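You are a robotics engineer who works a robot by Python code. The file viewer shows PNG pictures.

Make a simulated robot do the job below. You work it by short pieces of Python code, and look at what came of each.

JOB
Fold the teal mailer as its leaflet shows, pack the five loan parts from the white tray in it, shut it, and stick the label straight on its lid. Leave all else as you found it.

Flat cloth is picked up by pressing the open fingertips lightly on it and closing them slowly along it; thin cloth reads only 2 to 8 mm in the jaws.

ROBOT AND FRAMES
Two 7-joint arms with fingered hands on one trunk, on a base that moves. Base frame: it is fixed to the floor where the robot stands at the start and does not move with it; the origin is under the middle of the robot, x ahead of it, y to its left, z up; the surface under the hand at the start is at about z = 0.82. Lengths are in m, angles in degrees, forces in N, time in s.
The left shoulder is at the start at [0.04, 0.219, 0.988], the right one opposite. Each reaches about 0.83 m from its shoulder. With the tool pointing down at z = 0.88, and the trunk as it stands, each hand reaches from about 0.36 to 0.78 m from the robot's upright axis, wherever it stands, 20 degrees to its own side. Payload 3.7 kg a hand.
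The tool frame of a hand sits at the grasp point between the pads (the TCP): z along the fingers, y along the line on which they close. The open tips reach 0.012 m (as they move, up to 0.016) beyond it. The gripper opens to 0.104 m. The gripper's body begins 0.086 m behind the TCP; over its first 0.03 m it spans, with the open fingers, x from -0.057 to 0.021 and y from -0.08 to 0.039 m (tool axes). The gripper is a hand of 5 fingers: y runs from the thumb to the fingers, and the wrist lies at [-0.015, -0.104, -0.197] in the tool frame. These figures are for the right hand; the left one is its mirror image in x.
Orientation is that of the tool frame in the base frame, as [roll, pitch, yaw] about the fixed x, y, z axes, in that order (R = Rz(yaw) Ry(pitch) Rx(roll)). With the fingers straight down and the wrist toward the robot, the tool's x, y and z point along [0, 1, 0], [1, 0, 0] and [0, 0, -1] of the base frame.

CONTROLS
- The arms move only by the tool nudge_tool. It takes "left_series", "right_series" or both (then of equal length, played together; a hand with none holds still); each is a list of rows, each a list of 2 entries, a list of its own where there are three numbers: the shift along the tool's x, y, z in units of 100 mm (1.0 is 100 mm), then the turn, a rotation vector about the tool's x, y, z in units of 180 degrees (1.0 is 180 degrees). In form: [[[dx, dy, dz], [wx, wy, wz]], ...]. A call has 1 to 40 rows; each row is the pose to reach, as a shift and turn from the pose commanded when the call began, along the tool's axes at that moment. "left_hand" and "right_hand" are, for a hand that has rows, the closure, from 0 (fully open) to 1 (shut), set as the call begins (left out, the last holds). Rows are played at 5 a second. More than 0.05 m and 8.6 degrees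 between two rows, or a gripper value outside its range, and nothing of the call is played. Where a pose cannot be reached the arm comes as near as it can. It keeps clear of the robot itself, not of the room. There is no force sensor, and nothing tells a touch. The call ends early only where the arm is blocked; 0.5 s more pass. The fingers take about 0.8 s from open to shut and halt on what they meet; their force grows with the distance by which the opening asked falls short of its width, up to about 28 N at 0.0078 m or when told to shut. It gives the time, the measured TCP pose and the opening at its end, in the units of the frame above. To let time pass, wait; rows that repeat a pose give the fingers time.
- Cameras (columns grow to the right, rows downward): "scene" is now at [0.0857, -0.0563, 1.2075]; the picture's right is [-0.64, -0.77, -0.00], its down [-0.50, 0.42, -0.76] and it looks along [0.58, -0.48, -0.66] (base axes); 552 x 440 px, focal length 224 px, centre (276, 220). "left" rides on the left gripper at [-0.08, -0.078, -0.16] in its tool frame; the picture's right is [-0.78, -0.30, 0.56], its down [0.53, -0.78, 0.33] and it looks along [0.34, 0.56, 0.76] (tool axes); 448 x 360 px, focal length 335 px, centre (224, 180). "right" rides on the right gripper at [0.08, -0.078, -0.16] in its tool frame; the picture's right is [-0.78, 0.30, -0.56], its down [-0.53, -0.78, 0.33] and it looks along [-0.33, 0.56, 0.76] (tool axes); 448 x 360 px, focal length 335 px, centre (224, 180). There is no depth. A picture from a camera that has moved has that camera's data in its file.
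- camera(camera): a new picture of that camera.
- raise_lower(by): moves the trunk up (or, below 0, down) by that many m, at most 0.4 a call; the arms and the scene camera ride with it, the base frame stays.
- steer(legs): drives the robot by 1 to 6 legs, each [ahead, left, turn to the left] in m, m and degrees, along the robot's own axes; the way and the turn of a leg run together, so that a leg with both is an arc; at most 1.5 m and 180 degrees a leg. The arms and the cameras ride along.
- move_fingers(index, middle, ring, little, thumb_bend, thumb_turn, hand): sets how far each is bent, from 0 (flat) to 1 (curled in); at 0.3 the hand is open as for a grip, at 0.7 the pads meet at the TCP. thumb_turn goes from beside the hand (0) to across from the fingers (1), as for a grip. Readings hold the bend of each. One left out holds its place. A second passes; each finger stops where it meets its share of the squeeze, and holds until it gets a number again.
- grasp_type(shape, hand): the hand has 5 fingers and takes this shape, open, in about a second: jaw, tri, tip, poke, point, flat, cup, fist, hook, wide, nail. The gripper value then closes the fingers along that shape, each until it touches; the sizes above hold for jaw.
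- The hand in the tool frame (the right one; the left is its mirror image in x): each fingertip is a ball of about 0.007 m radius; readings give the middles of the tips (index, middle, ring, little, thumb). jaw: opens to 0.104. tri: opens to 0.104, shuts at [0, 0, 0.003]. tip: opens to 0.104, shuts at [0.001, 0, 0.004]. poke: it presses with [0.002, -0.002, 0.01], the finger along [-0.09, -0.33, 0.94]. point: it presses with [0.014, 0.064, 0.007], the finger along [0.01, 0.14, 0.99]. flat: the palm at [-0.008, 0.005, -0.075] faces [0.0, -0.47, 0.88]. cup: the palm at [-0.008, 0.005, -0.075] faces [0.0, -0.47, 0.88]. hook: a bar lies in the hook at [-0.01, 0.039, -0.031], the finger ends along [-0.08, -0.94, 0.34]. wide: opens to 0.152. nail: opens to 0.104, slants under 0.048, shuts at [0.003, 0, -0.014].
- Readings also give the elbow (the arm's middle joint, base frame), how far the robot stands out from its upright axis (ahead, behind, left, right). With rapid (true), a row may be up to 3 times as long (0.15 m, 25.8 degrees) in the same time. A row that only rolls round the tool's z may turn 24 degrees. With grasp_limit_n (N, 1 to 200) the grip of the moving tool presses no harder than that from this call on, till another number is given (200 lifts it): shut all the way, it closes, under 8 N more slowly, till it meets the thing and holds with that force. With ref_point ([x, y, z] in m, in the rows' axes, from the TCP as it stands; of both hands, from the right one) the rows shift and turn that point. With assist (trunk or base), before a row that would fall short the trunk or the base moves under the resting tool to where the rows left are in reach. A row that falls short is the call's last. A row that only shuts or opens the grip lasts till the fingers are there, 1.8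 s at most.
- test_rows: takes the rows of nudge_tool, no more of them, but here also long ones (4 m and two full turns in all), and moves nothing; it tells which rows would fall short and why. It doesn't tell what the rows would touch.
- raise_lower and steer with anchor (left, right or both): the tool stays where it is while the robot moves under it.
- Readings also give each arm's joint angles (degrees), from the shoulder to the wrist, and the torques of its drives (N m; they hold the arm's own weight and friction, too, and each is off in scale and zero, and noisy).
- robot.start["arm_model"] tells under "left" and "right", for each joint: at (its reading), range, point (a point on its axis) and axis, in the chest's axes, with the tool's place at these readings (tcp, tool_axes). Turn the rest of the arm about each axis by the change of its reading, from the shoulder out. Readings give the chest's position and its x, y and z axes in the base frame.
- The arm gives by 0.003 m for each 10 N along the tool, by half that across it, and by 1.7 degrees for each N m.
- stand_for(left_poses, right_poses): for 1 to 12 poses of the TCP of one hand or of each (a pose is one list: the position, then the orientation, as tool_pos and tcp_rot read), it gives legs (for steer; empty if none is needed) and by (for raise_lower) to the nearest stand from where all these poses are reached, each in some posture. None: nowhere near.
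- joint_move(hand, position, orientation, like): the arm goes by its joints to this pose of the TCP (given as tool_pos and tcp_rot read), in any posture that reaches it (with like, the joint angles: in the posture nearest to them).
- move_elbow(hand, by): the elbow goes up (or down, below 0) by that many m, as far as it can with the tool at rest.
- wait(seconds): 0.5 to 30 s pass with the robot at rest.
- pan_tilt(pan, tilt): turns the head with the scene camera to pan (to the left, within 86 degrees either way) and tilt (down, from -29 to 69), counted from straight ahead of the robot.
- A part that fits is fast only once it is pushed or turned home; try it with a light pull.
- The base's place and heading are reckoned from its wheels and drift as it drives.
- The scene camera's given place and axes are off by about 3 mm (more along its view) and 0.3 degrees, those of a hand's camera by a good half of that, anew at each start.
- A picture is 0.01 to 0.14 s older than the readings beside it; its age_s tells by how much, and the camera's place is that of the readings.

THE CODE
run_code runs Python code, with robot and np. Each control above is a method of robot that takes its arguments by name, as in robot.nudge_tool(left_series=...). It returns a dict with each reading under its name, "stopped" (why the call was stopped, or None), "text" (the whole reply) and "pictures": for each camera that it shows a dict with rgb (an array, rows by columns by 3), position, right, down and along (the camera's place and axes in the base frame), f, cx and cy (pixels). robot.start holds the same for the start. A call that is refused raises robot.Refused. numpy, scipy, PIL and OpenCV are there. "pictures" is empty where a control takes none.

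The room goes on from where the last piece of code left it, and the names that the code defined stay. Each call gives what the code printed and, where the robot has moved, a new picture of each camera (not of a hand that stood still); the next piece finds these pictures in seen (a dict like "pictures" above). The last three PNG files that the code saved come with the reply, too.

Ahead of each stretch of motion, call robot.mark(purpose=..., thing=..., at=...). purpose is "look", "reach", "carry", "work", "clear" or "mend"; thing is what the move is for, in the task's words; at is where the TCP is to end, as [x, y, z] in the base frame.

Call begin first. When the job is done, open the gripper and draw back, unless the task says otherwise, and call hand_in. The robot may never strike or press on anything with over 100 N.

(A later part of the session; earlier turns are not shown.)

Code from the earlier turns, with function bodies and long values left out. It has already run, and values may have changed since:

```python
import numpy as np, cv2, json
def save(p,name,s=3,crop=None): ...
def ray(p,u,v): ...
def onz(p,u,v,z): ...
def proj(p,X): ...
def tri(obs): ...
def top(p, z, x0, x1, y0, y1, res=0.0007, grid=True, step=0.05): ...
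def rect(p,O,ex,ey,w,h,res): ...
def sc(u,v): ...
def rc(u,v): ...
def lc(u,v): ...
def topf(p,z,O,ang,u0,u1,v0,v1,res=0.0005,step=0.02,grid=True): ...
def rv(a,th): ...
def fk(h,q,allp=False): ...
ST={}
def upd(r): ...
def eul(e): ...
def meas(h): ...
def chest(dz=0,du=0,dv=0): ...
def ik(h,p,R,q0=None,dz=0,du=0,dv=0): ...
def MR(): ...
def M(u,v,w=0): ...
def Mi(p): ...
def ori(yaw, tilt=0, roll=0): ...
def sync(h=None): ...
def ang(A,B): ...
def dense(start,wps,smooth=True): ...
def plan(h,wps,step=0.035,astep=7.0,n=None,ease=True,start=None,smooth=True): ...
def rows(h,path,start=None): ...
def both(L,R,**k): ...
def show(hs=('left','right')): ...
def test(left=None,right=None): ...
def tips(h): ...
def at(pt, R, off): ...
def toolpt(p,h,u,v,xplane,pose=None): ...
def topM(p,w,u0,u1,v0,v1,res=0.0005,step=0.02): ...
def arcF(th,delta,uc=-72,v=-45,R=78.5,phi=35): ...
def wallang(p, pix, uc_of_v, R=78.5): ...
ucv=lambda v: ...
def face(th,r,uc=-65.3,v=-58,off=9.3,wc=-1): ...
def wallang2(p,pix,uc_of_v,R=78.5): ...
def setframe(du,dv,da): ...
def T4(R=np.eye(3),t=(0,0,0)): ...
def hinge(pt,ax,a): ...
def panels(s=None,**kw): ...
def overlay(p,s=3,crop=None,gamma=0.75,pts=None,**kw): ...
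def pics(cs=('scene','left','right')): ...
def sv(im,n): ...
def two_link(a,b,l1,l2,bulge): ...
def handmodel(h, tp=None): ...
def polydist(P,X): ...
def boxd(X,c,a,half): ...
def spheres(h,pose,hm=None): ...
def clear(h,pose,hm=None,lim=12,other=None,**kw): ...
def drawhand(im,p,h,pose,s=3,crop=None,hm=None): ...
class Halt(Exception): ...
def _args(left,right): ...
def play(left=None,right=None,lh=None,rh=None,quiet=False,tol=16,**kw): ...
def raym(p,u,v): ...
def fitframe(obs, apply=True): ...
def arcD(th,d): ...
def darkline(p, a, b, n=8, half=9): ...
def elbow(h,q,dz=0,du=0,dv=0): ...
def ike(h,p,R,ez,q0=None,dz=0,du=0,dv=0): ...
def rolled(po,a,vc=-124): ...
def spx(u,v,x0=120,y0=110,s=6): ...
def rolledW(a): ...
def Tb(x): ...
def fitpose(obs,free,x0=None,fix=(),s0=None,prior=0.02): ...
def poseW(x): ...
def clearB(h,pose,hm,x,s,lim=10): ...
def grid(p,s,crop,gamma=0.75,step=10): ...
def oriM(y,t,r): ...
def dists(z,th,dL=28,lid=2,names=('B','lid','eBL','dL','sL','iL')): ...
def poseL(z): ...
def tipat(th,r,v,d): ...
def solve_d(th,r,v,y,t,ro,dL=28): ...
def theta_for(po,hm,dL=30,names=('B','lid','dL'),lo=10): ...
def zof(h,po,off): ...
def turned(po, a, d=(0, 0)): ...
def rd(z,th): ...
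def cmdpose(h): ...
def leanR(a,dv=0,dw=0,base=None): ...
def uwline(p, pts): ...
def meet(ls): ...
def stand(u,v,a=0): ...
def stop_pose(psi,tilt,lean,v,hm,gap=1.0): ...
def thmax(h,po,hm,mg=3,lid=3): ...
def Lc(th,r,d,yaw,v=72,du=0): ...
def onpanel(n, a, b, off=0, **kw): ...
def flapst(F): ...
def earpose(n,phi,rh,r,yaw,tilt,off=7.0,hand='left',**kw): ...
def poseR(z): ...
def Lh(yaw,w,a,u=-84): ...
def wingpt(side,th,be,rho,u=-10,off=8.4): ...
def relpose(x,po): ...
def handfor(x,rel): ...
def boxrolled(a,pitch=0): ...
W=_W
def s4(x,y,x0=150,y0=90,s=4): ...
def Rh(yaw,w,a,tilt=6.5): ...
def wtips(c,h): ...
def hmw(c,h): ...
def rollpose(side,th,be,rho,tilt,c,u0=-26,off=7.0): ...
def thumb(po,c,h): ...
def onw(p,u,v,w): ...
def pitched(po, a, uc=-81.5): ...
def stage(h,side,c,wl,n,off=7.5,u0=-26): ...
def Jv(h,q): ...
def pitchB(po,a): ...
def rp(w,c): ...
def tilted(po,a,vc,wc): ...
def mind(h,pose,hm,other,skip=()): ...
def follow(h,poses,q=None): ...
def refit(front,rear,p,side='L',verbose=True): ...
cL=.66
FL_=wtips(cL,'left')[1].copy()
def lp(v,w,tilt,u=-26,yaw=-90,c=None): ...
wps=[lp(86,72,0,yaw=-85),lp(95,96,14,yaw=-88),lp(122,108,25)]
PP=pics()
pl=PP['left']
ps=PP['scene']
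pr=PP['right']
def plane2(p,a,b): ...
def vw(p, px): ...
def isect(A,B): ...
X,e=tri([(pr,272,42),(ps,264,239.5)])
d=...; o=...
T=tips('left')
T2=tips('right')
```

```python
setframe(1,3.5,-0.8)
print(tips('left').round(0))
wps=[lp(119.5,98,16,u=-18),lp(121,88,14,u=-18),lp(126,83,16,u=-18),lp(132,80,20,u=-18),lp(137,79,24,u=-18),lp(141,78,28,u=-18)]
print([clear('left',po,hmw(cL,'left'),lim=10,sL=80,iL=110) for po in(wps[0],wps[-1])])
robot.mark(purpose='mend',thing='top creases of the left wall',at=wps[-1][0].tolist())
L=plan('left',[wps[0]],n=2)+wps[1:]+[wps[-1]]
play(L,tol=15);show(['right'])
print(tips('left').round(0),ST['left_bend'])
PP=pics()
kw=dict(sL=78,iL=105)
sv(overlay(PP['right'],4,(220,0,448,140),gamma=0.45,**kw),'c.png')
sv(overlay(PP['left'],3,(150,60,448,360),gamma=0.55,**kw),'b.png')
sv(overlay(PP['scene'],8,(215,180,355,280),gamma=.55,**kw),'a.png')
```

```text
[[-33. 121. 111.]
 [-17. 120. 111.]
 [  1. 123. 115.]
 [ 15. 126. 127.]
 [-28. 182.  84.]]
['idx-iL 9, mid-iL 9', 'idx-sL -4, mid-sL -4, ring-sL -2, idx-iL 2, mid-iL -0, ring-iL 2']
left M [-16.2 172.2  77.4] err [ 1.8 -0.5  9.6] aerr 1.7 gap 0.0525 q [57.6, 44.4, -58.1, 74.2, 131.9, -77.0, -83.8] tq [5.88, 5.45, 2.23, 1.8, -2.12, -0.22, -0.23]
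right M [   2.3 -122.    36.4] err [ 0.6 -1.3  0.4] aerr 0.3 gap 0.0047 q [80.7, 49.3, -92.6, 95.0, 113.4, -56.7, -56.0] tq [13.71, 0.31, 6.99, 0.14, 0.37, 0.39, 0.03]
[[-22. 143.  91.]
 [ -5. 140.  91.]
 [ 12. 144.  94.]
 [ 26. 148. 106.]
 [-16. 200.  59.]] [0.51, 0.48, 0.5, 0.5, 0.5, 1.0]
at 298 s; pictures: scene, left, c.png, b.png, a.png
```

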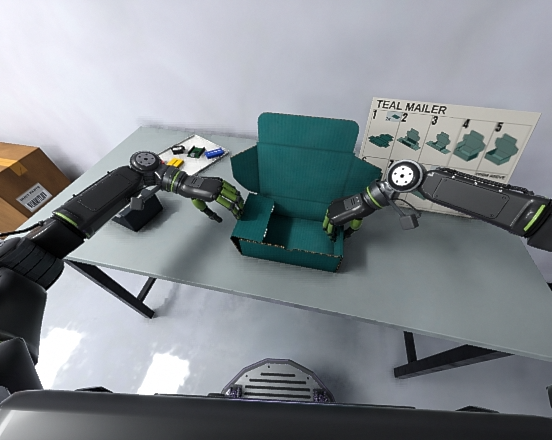

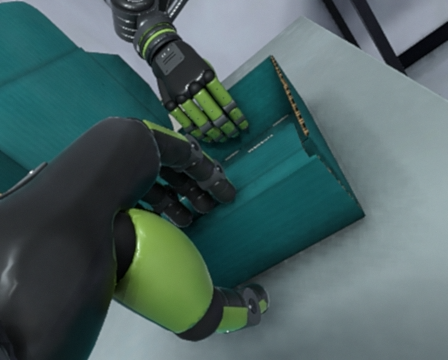

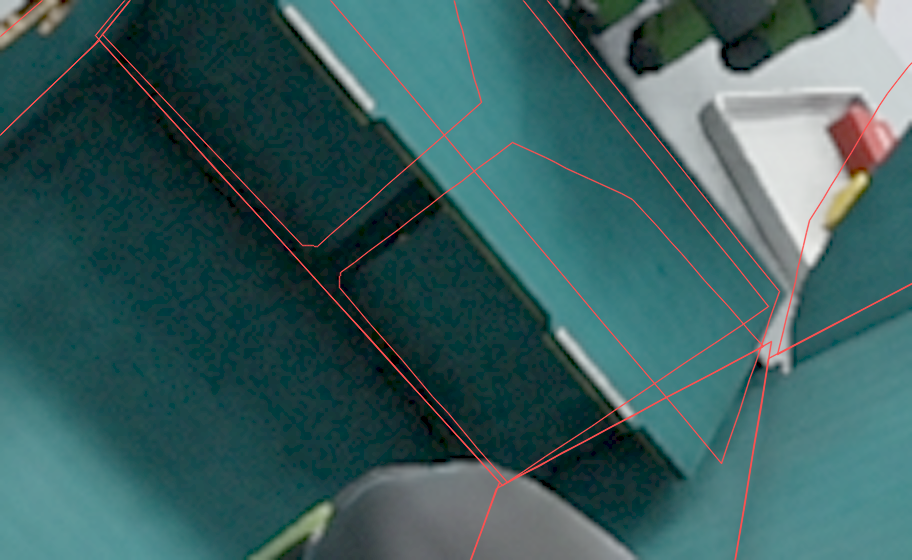

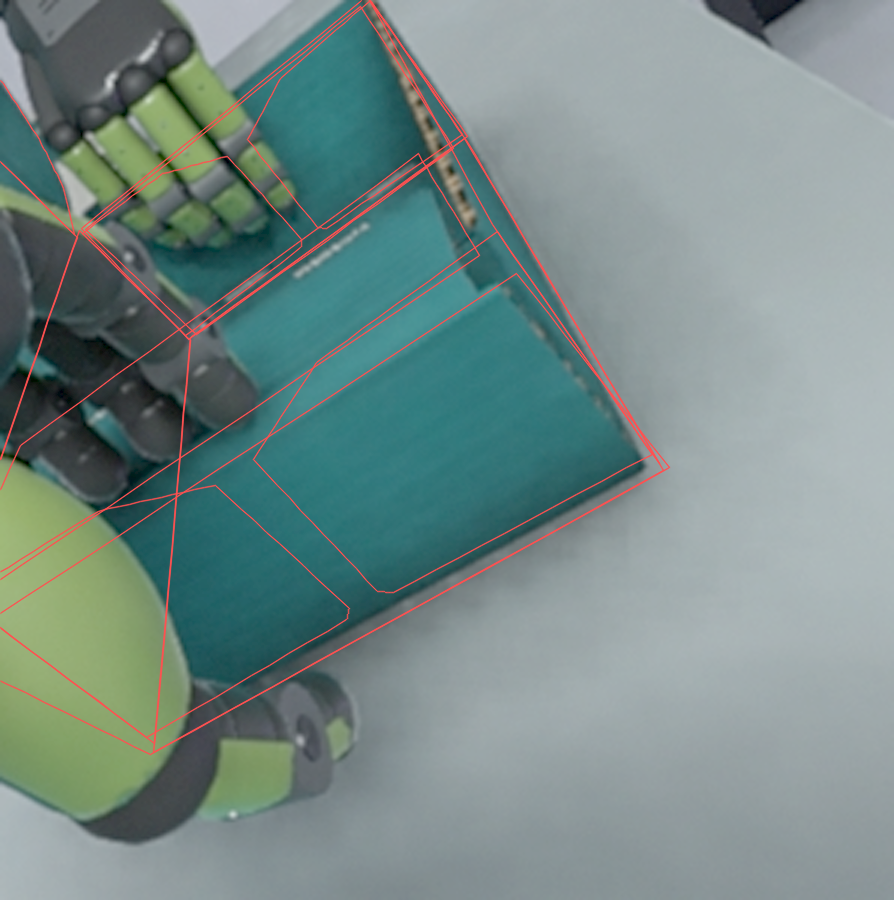

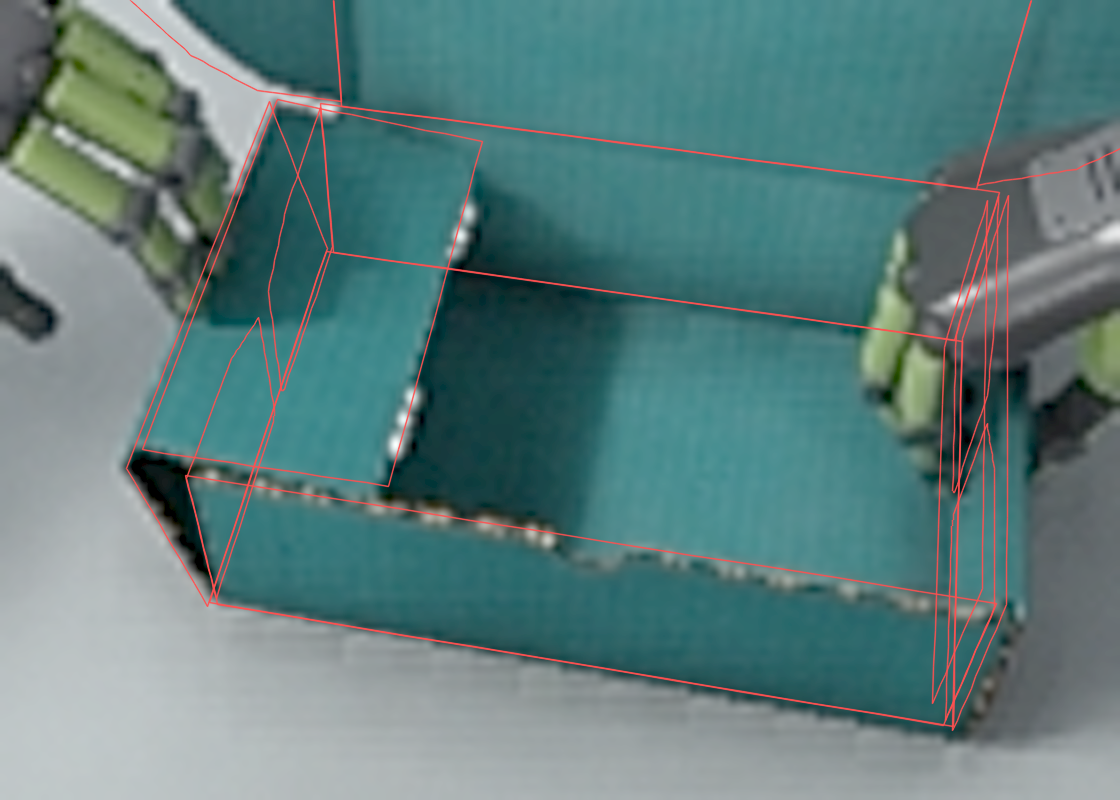

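```python
setframe(0,-2.5,0)
wps=[lp(142,95,24,u=-18),lp(136,99,14,u=-18),lp(133,98,7,u=-18)]
play(plan('left',wps,n=4),tol=9)
print(tips('left').round(0))
PP=pics();pl=PP['left'];pr=PP['right']
kw=dict(sL=78,iL=120)
sv(overlay(PP['right'],4,(220,0,448,140),gamma=0.45,**kw),'c.png')
sv(grid(PP['left'],4,(150,100,400,300),gamma=0.55),'b.png')
sv(overlay(PP['scene'],8,(215,180,355,280),gamma=.55,**kw),'a.png')
```

```text
left M [-17.2 167.7 100.3] err [0.8 1.4 0.5] aerr 0.3 gap 0.0512 q [72.1, 44.3, -68.4, 85.7, 114.9, -75.8, -62.9] tq [12.71, 2.07, 7.61, 2.64, 0.72, 0.34, -0.12]
[[-24. 135. 100.]
 [ -6. 135. 101.]
 [ 11. 135. 105.]
 [ 25. 134. 117.]
 [-17. 201.  94.]]
at 299 s; pictures: scene, left, c.png, b.png, a.png
```

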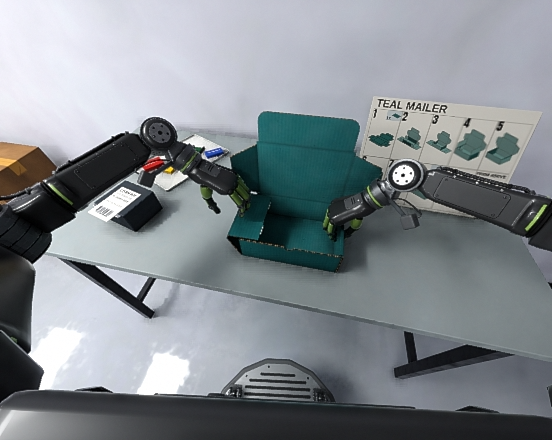

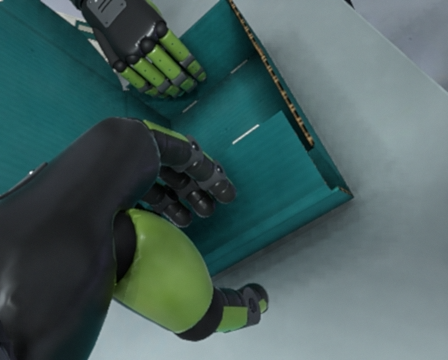

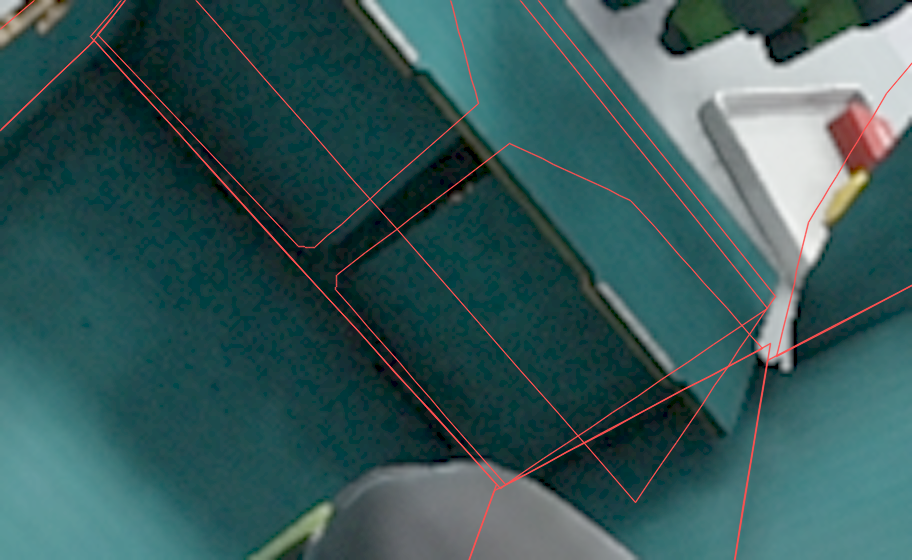

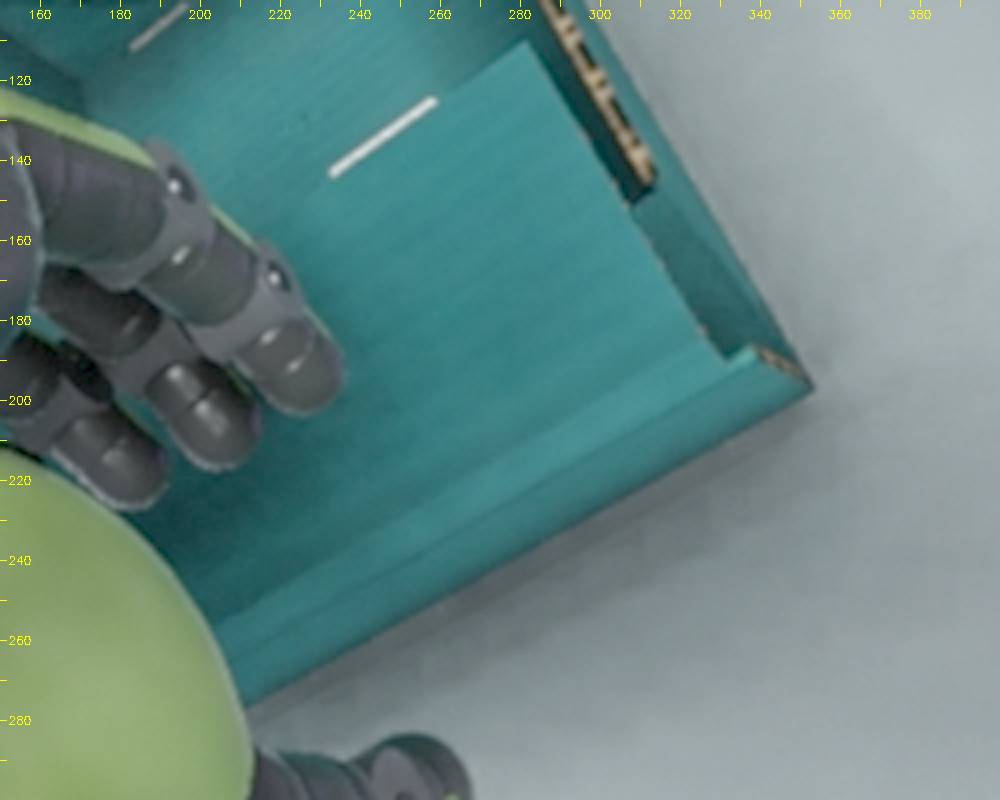

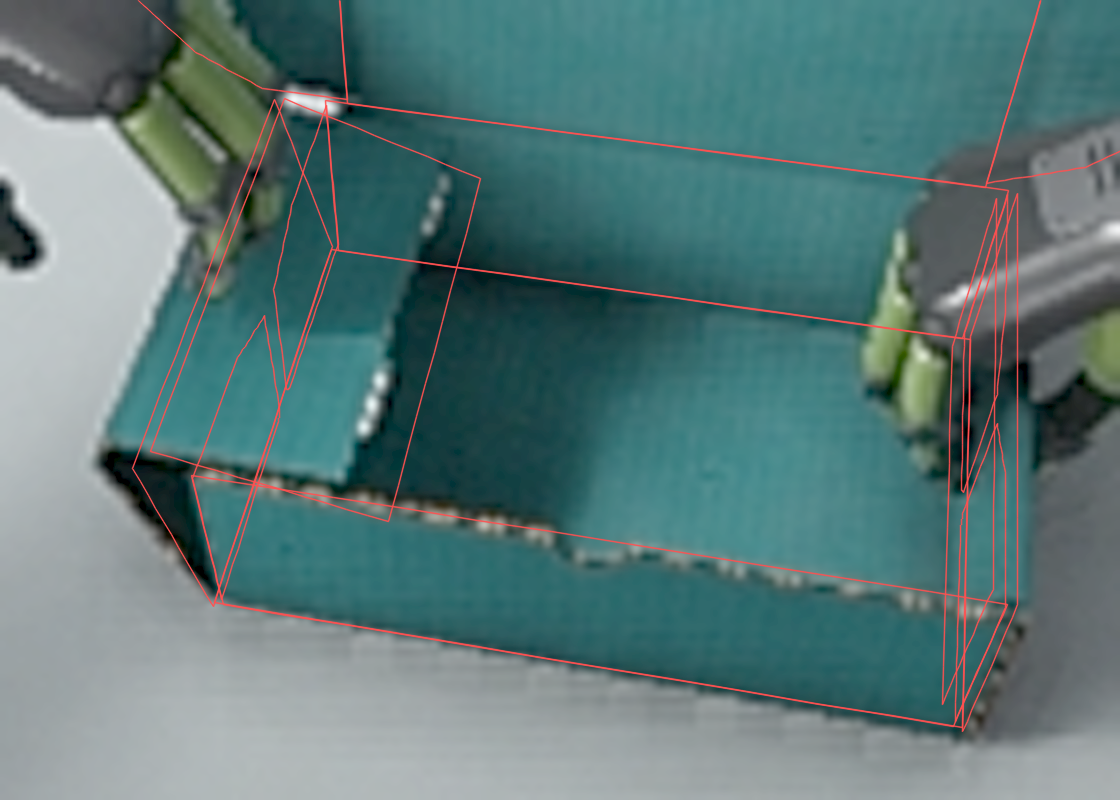

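```python
def onplane_u(p,px,u):
    o,d=raym(p,*px);return o+d*(u-o[0])/d[0]
for nm,px in dict(ridge=(325.5,184),notch=(331,189.5),outer_top=(338,186.5),fw_corner=(312.5,145.5),free=(281.5,110.5),base=(353.5,197)).items():
    o,d=vw(pl,px);print(nm,[(w,round(float(o[0]+d[0]*(w-o[1])/d[1]),1)) for w in((0,) if nm=='base' else(74,78,82))])
o,d=vw(pr,(361.5,0));print('sil',[(v,round(float(o[1]+d[1]*(v-o[0])/d[0]),1)) for v in(140,145,150,155)])
o,d=vw(pr,(412,68));print('sil',[(v,round(float(o[1]+d[1]*(v-o[0])/d[0]),1)) for v in(140,145,150,155)])
print('free edge',isect(vw(pl,(281.5,110.5)),vw(pr,(401,107))),Mi(tri([(pl,245,134),(ps,261.5,230)])[0]))
```

```text
ridge [(74, 146.8), (78, 149.4), (82, 152.0)]
notch [(74, 152.1), (78, 154.6), (82, 157.1)]
outer_top [(74, 152.8), (78, 155.3), (82, 157.7)]
fw_corner [(74, 116.0), (78, 119.3), (82, 122.6)]
free [(74, 70.8), (78, 75.1), (82, 79.4)]
base [(0, 122.8)]
sil [(140, 85.1), (145, 83.6), (150, 82.0), (155, 80.4)]
sil [(140, 82.8), (145, 81.2), (150, 79.6), (155, 78.0)]
free edge [75.35383834 78.2129549 ] [-43.41804472  74.3851363   79.11363071]
at 299 s; pictures: none, as the robot has not moved
```

```python
wps=[lp(146.5,91,7,u=-18),lp(146,84,7,u=-18),lp(144,78,7,u=-18),lp(142,73,7,u=-18),lp(140,69,7,u=-18)]
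play([lp(141,97,7,u=-18)]+wps+[wps[-1]]*2,tol=20);show(['right'])
print(tips('left').round(0),ST['left_bend'])
PP=pics();pl=PP['left'];pr=PP['right']
kw=dict(sL=70,iL=110)
sv(grid(PP['right'],4,(220,0,448,140),gamma=0.45),'c.png')
sv(grid(PP['left'],4,(150,70,400,300),gamma=0.55),'b.png')
sv(overlay(PP['scene'],8,(205,180,355,280),gamma=.55,**kw),'a.png')
```

```text
left M [-16.8 176.8  87.5] err [ 1.2  3.5 16.7] aerr 1.9 gap 0.0505 q [69.3, 44.7, -67.1, 83.6, 115.9, -75.5, -66.9] tq [2.42, -0.56, -0.97, 1.97, -2.17, 0.23, -0.57]
right M [   1.  -119.6   37.4] err [-0.6 -1.4  1.4] aerr 0.4 gap 0.0048 q [80.8, 49.3, -92.6, 94.9, 113.5, -56.9, -56.0] tq [14.51, -0.17, 7.81, 1.3, 0.91, 0.71, 0.1]
[[-23. 148.  89.]
 [ -6. 142.  89.]
 [ 11. 144.  93.]
 [ 25. 144. 106.]
 [-17. 210.  80.]] [0.53, 0.49, 0.5, 0.5, 0.5, 1.0]
at 301 s; pictures: scene, left, c.png, b.png, a.png
```

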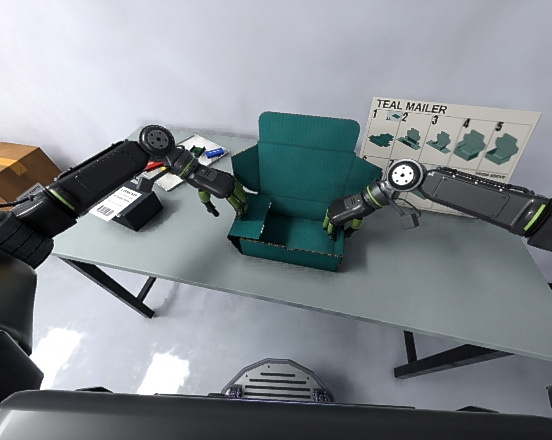

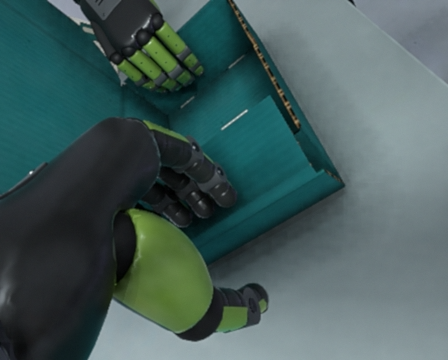

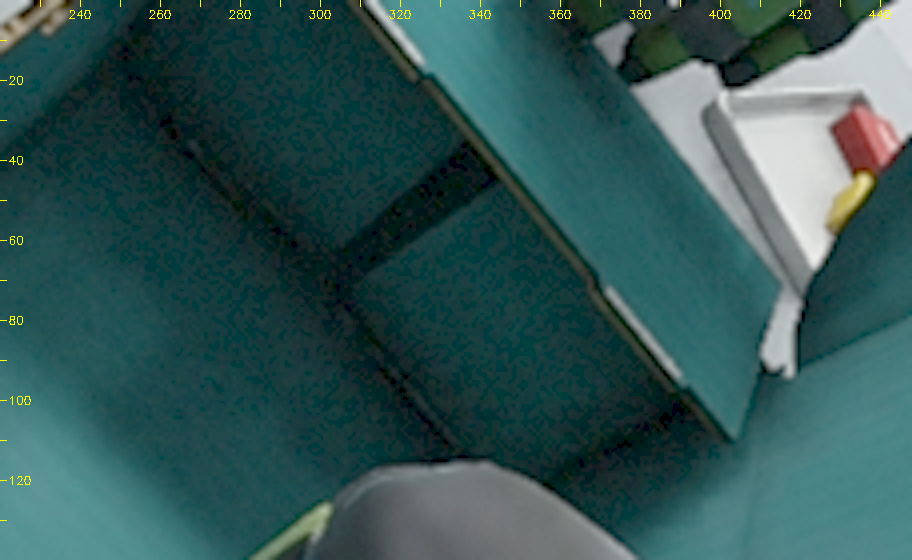

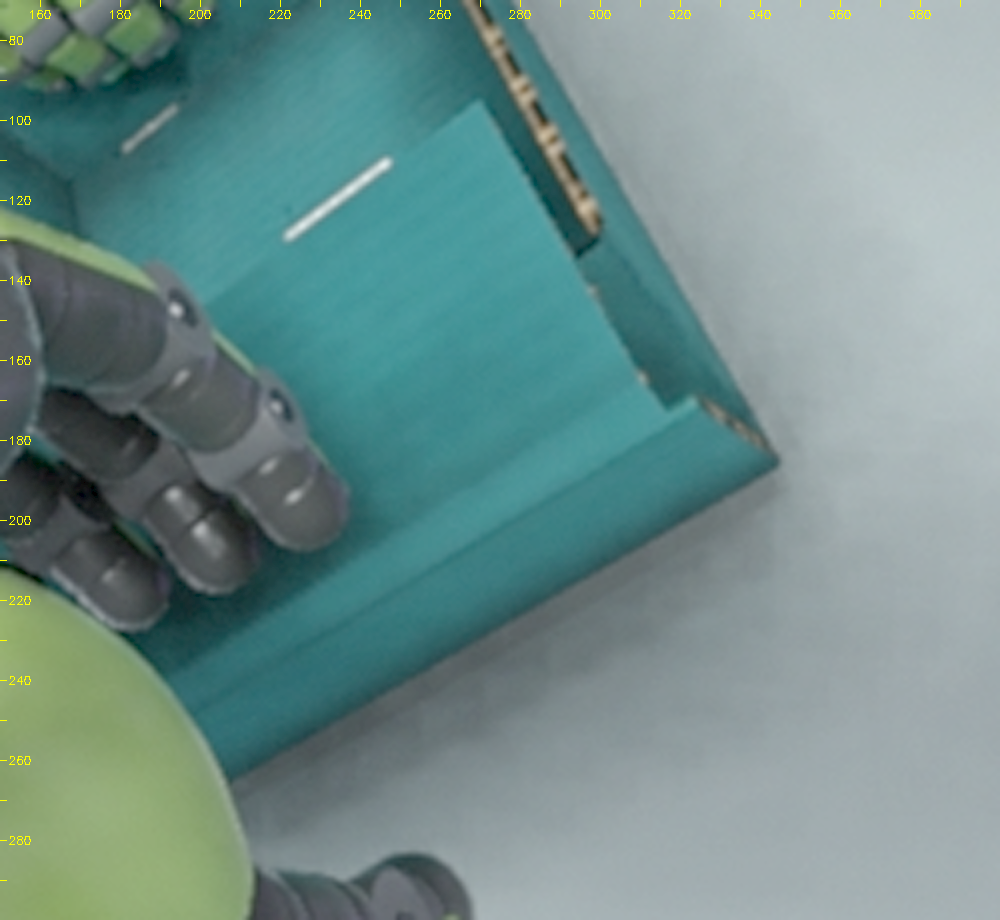

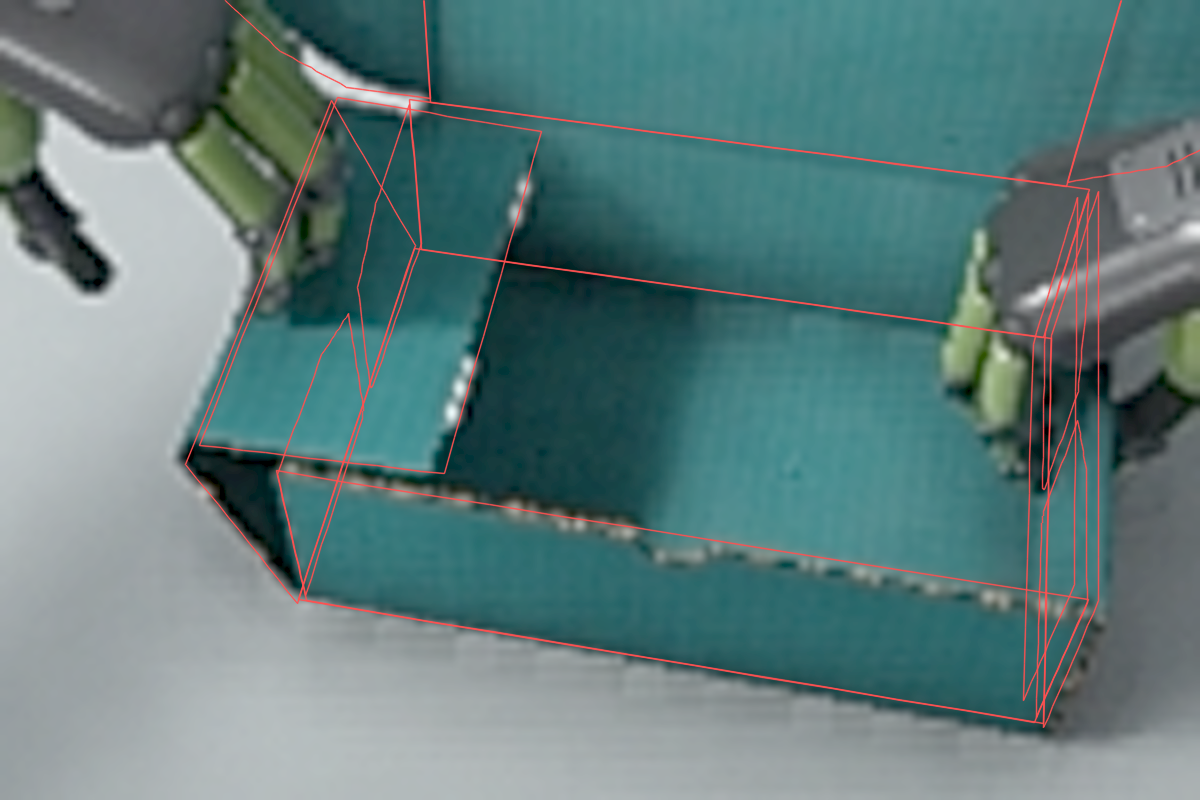

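```python
def tp(vt,w,c,tilt=0,u=-20,yaw=-90):   # left pose by the thumb tip's place
    f=wtips(c,'left')[4].copy();return at(M(u,vt,w),ori(yaw,tilt,0),f)
wps=[lp(139,98,8,u=-18),lp(120,104,20,u=-19),lp(98,97,32,u=-20),lp(78,89,30,u=-20),tp(134,52,.66,17),tp(133.5,46,.66,7)]
for po in wps: print(tips_:=Mi(po[0]+po[1]@wtips(.66,'left')[1]).round(0),thumb(po,.66,'left').round(0))
robot.mark(purpose='work',thing='left inner wall of the mailer',at=M(-20,120,36).tolist())
play(plan('left',wps,step=.025,astep=7),tol=9)
print(tips('left').round(0));S=[pics(('right','left'))]
for c_,w_ in[(.78,39),(.86,35)]:
    play(plan('left',[tp(133,w_,c_,2)],n=2),lh=c_,tol=9)
    print(c_,tips('left').round(0).tolist(),ST['left_bend']);S.append(pics(('right','left')))
sv(np.vstack([grid(s['right'],4,(220,0,448,125),gamma=0.4) for s in S]),'c.png')
sv(np.hstack([grid(s['left'],3,(230,110,380,280),gamma=0.6) for s in S]),'b.png')
```

```text
[ -7. 139.  98.] [-18. 205.  91.]
[ -8. 120. 104.] [-19. 184.  84.]
[-9. 98. 97.] [-20. 156.  64.]
[-9. 78. 89.] [-20. 137.  58.]
[-9. 70. 69.] [-20. 134.  52.]
[-9. 67. 52.] [-20. 134.  46.]
left M [-19.3 102.2  53.8] err [0.7 1.8 0.3] aerr 0.2 gap 0.0523 q [68.6, 37.9, -72.6, 87.9, 109.4, -66.9, -58.4] tq [11.81, 1.07, 7.61, 3.89, 1.06, 0.72, -0.16]
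[[-25.  70.  54.]
 [ -8.  70.  54.]
 [  9.  73.  57.]
 [ 23.  72.  70.]
 [-20. 136.  46.]]
left M [-19.6 113.2  45.2] err [0.4 4.7 2.2] aerr 0.2 gap 0.0251 q [70.1, 37.6, -74.7, 88.0, 105.5, -68.3, -56.2] tq [10.74, -1.95, 6.55, 4.05, 1.18, 1.15, -0.19]
0.78 [[-25.0, 101.0, 43.0], [-9.0, 98.0, 44.0], [8.0, 96.0, 47.0], [22.0, 95.0, 58.0], [-20.0, 126.0, 45.0]] [0.69, 0.66, 0.62, 0.63, 0.6, 1.0]
left M [-18.4 117.2  39.8] err [1.6 2.7 1.5] aerr 0.1 gap 0.0166 q [69.3, 38.1, -74.5, 87.7, 105.7, -68.3, -57.4] tq [11.87, -1.43, 7.35, 4.36, 1.18, 1.14, -0.11]
0.86 [[-24.0, 107.0, 39.0], [-7.0, 106.0, 38.0], [9.0, 105.0, 41.0], [24.0, 103.0, 52.0], [-19.0, 127.0, 39.0]] [0.7, 0.69, 0.67, 0.66, 0.63, 1.0]
at 306 s; pictures: scene, right, left, c.png, b.png
```

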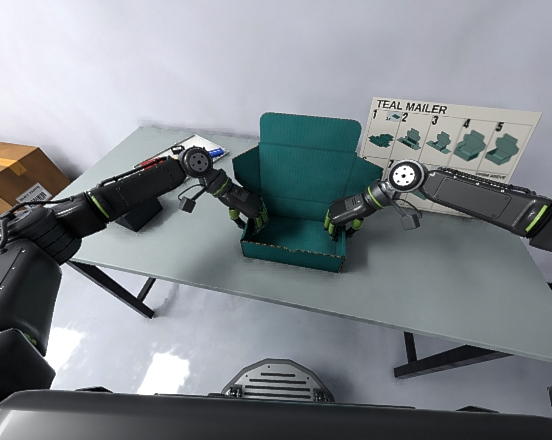

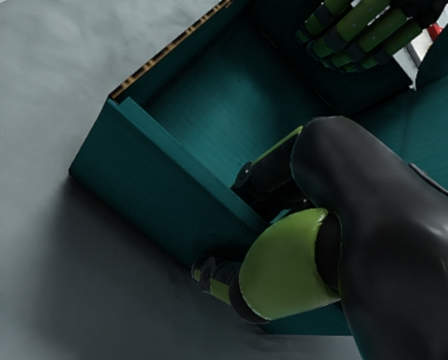

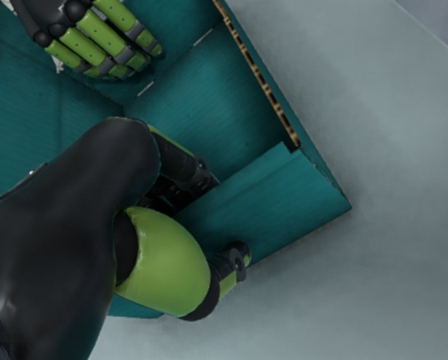

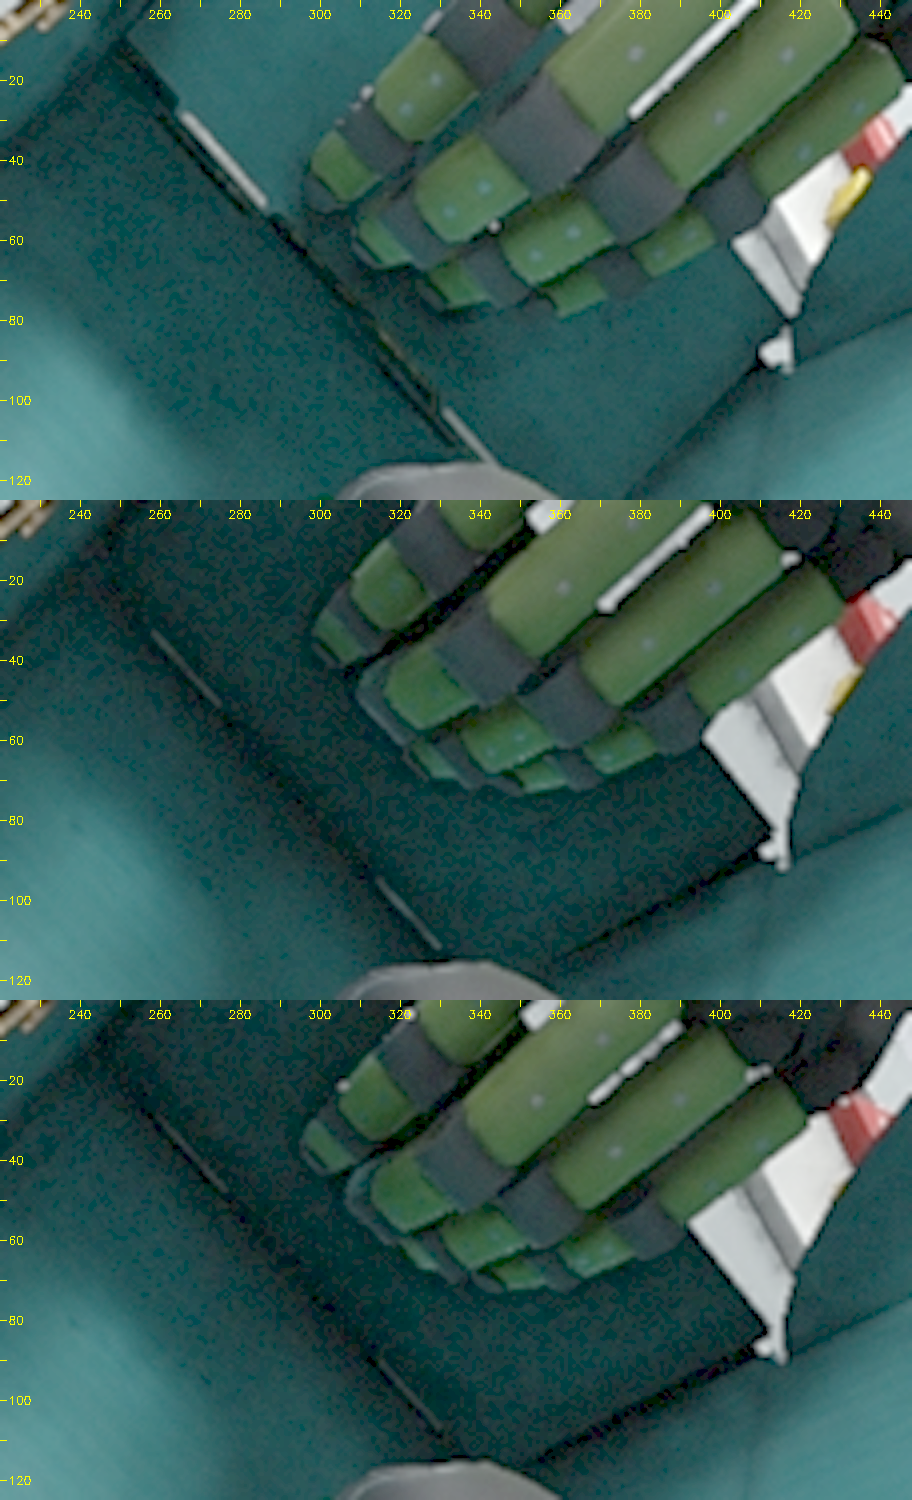

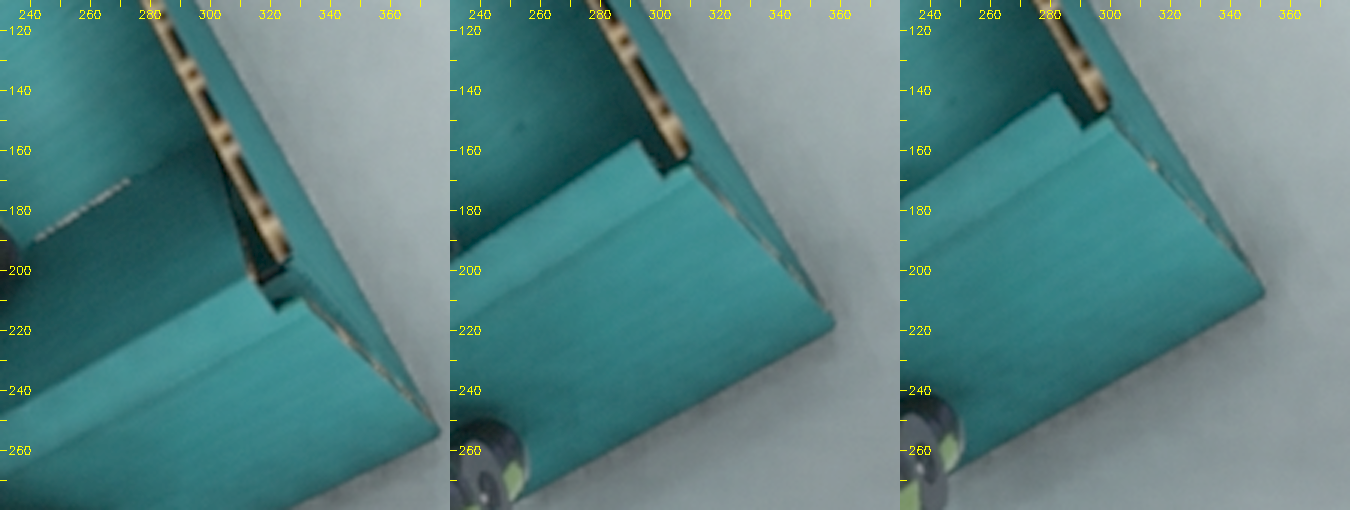

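```python
robot.mark(purpose='clear',thing='left inner wall of the mailer',at=meas('left')[0].tolist())
r=upd(robot.move_fingers(index=.58,middle=.58,ring=.58,little=.56,hand='left'))
show();print(tips('left').round(0),ST['left_bend'])
PP=pics()
sv(np.vstack([grid(s['right'],5,(230,0,440,125),gamma=0.4) for s in(S[-1],PP)]),'c.png')
sv(np.hstack([grid(s['left'],4,(230,110,380,280),gamma=0.6) for s in(S[-1],PP)]),'b.png')
```

```text
left M [-19.5 117.5  39.5] err [0.5 3.  1.2] aerr 0.1 gap 0.0265 q [69.3, 38.0, -74.5, 87.7, 105.7, -68.2, -57.3] tq [11.73, 0.39, 7.17, 3.76, 0.9, 0.72, -0.13]
right M [   3.1 -120.7   37.3] err [ 1.5 -2.5  1.3] aerr 0.5 gap 0.0041 q [80.8, 49.6, -92.6, 95.3, 113.3, -56.7, -55.9] tq [14.14, -1.34, 7.91, 1.4, 0.99, 1.12, 0.05]
[[-25.  90.  41.]
 [ -8.  93.  39.]
 [  7.  92.  40.]
 [ 22.  91.  53.]
 [-21. 131.  38.]] [0.57, 0.57, 0.57, 0.56, 0.61, 1.0]
at 307 s; pictures: scene, left, c.png, b.png
```

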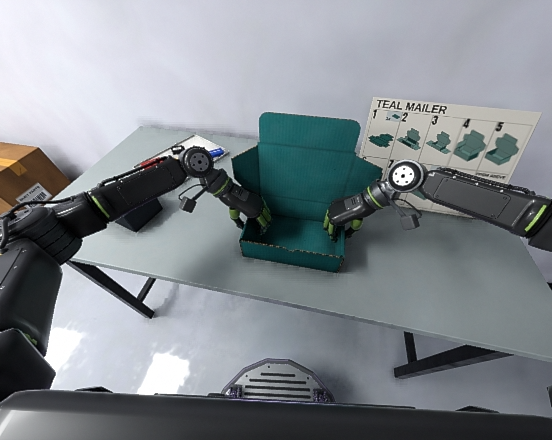

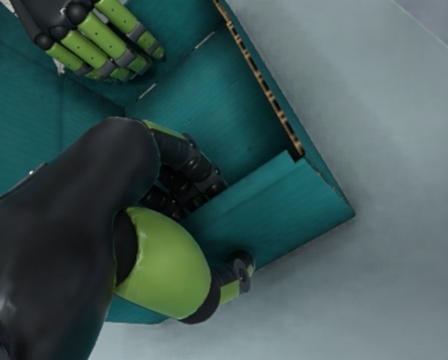

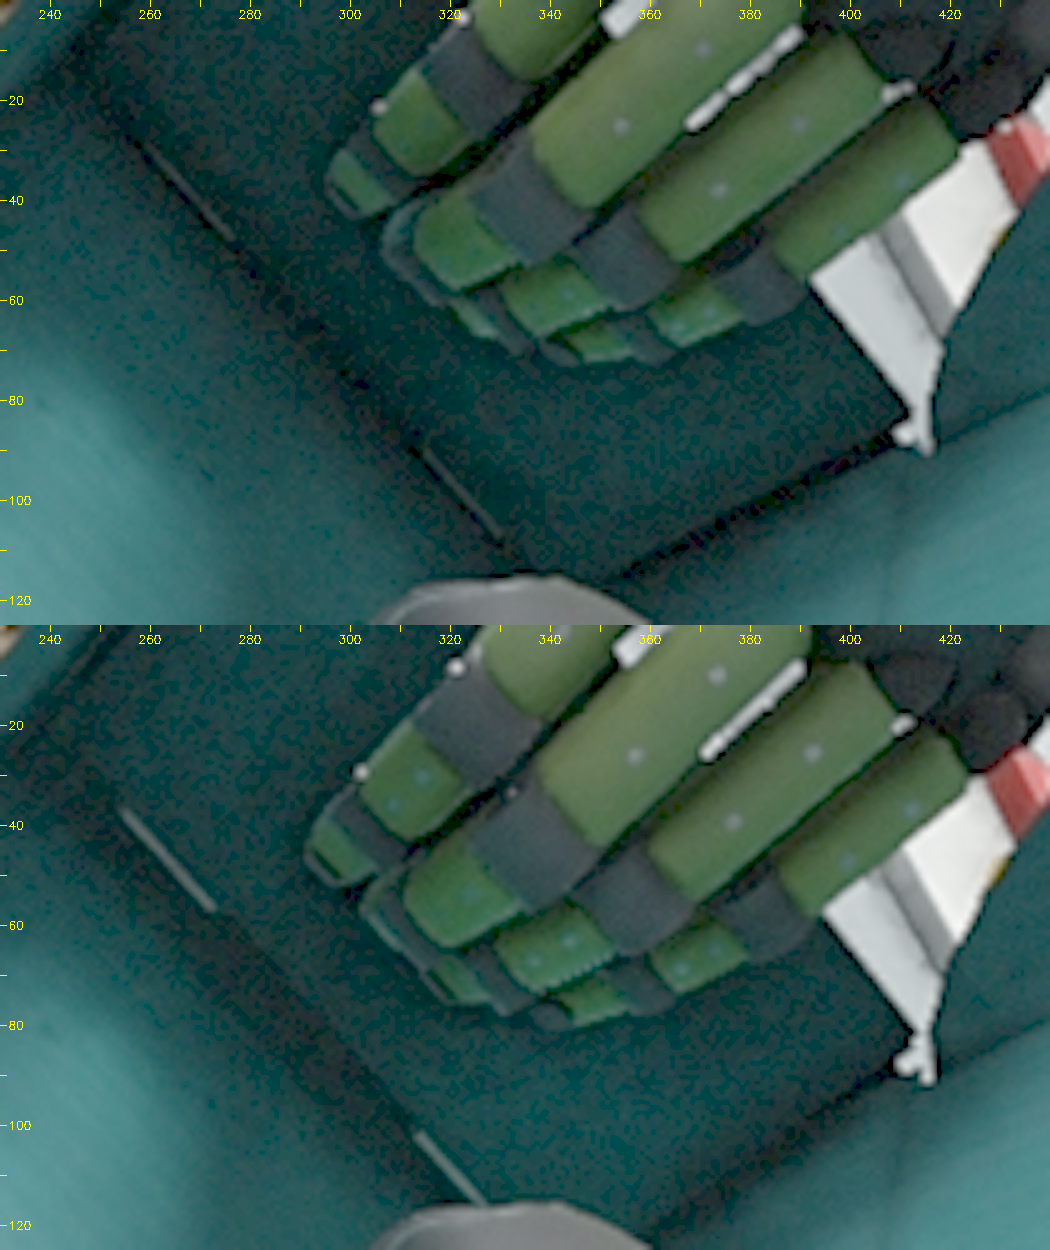

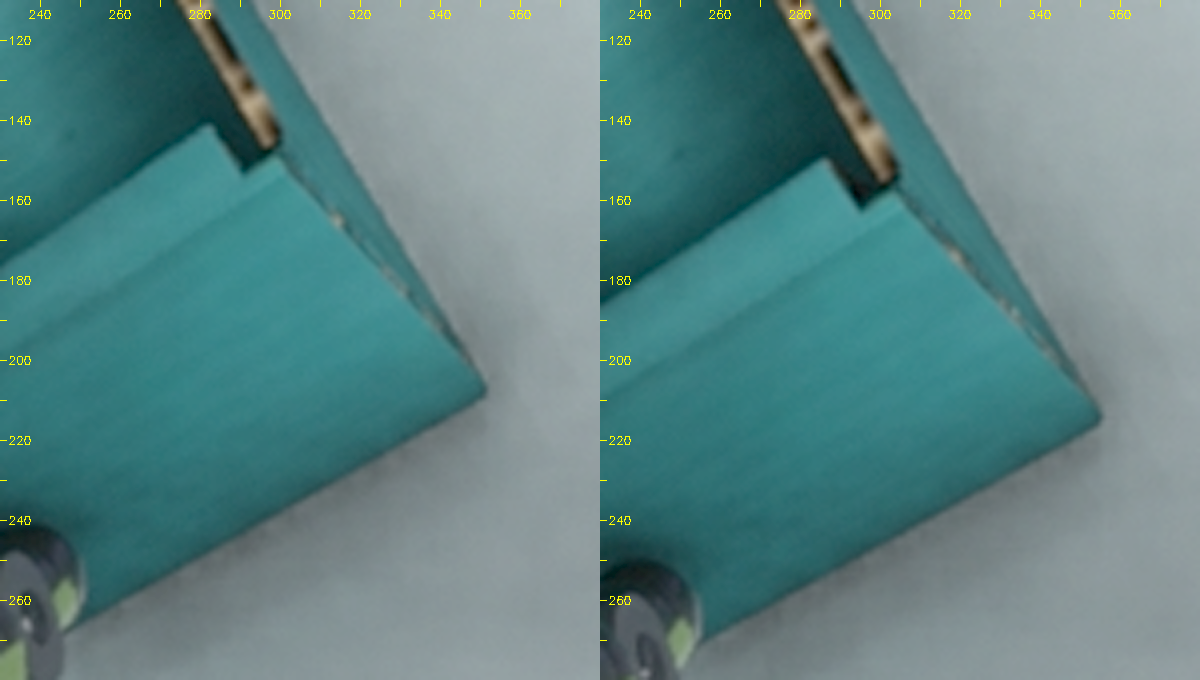

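```python
from scipy.ndimage import map_coordinates
def prof(p,a,b,hw=7):
    a=np.array(a,float);b=np.array(b,float);e=(b-a)/np.linalg.norm(b-a);n=np.array([-e[1],e[0]])
    if n[1]<0:n=-n
    s=np.arange(-hw,hw+.01,.5);t=np.linspace(.15,.85,25);out=[]
    for ch in range(3):
        im=p['rgb'][...,ch].astype(float)
        out.append([np.mean(map_coordinates(im,[(a[1]+(b-a)[1]*t+n[1]*k)-.5,(a[0]+(b-a)[0]*t+n[0]*k)-.5],order=3)) for k in s])
    return s,np.array(out)
np.set_printoptions(linewidth=220,suppress=True)
for nm,p,a,b in[('L closed',S[-1]['right'],(261,31),(277,48)),('L 9deg',S[1]['right'],(258.5,33),(274.5,51)),('L 25deg',PP['right'],(254.5,37),(272.5,56.5)),('L 50',S[0]['right'],(266,28.5),(286,51)),('R latched',PP['left'],(196,48),(214,32))]:
    s,o=prof(p,a,b);print(nm);print(' R',o[0][::2].round(0));print(' G',o[1][::2].round(0))
sv(np.hstack([grid(PP['left'],14,(185,20,225,60),gamma=.7,step=5),grid(PP['left'],14,(128,72,168,112),gamma=.7,step=5)]),'a.png')
sv(np.hstack([grid(S[0]['right'],14,(255,20,295,60),gamma=.5,step=5),grid(PP['right'],14,(245,25,285,65),gamma=.45,step=5)]),'b.png')
```

```text
L closed
 R [1. 0. 0. 0. 0. 0. 1. 5. 1. 0. 1. 1. 1. 1. 0.]
 G [4. 3. 3. 3. 3. 3. 4. 8. 3. 1. 3. 3. 4. 4. 4.]
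L 9deg
 R [ 1.  1.  1.  0.  0.  0.  1.  6.  1. -0.  0.  1.  1.  1.  1.]
 G [ 4.  4.  4.  3.  3.  3.  5. 10.  5.  1.  2.  2.  3.  4.  5.]
L 25deg
 R [ 1.  1.  1.  1.  1. -0.  5. 18.  7. -1.  1.  1.  0.  1.  1.]
 G [ 8.  8.  8.  7.  7.  6. 13. 27. 14.  3.  4.  4.  3.  4.  4.]
L 50
 R [ 4.  4.  4.  4.  5. 10. 58. 87. 42.  3.  3.  2. -0.  0.  2.]
 G [28. 28. 28. 28. 27. 27. 70. 96. 50.  9.  8.  6.  1.  4.  8.]
R latched
 R [12. 11. 10. 11. 12. 18. 55. 81. 48. 20. 16. 16. 17. 17. 17.]
 G [49. 47. 45. 44. 41. 41. 71. 94. 66. 45. 47. 50. 52. 53. 54.]
at 307 s; pictures: a.png, b.png
```

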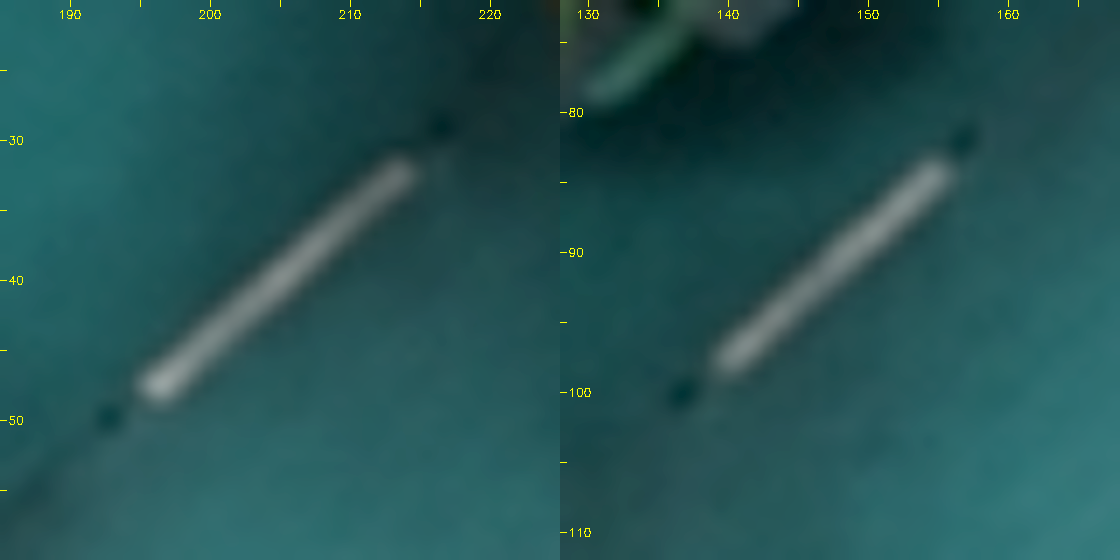

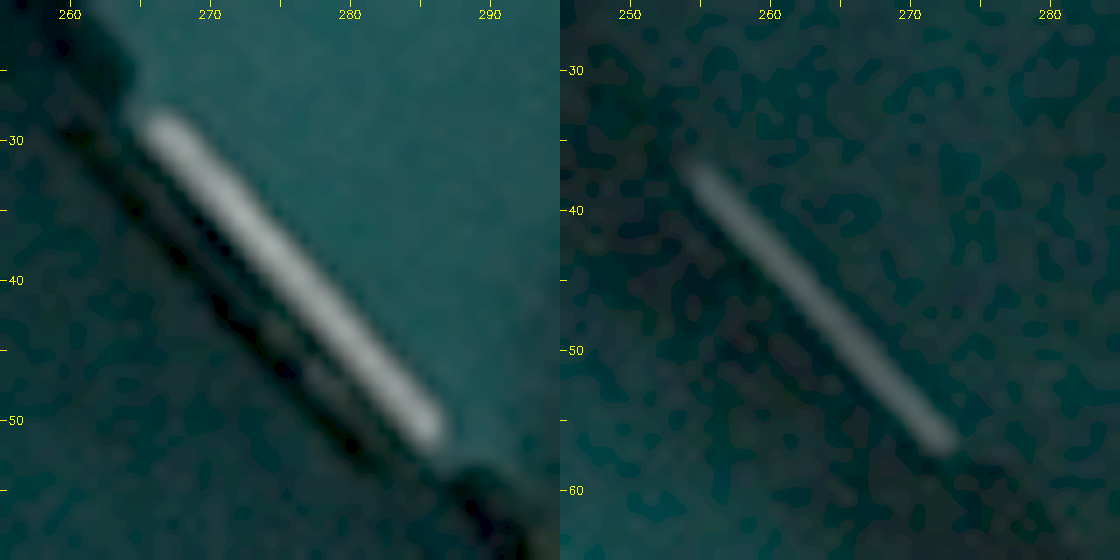

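```python
PP=pics();S=PP['scene']
save(S,'a.png',2);save(PP['left'],'b.png',2);save(PP['right'],'c.png',2)
show();print(robot.start.keys())
print(tips('left'),tips('right'))
```

```text
left M [-19.5 117.5  39.5] err [0.5 3.  1.2] aerr 0.1 gap 0.0265 q [69.3, 38.0, -74.5, 87.7, 105.7, -68.2, -57.3] tq [11.73, 0.39, 7.17, 3.76, 0.9, 0.72, -0.13]
right M [   3.1 -120.7   37.3] err [ 1.5 -2.5  1.3] aerr 0.5 gap 0.0041 q [80.8, 49.6, -92.6, 95.3, 113.3, -56.7, -55.9] tq [14.14, -1.34, 7.91, 1.4, 0.99, 1.12, 0.05]
dict_keys(['stopped', 'text', 'clock', 'left_tool_pos', 'left_tcp_rot', 'left_finger_gap', 'left_shape', 'left_bend', 'left_fingertips', 'left_joint angles', 'left_joint torques', 'left_elbow', 'right_tool_pos', 'right_tcp_rot', 'right_finger_gap', 'right_shape', 'right_bend', 'right_fingertips', 'right_joint angles', 'right_joint torques', 'right_elbow', 'trunk travel left (down, up)', 'robot x, y, heading', 'stands out', 'chest position', 'chest axes', 'head pan, tilt', 'pictures', 'arm_model'])
[[-24.56415415  90.28944664  40.74035501]
 [ -8.45706459  92.99995176  38.77189668]
 [  7.13943629  92.125067    40.1297394 ]
 [ 22.41505071  90.54913396  52.91848598]
 [-21.30432879 131.30774913  37.81248898]] [[  -3.93840984 -114.70765615   32.99809326]
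 [  14.59117687 -115.17748665   34.47243235]
 [  29.01622197 -112.26995034   38.14589209]
 [  45.57226151 -109.90794726   49.21740942]
 [   4.74605309 -135.86882719   34.42810858]]
at 307 s; pictures: a.png, b.png, c.png
```

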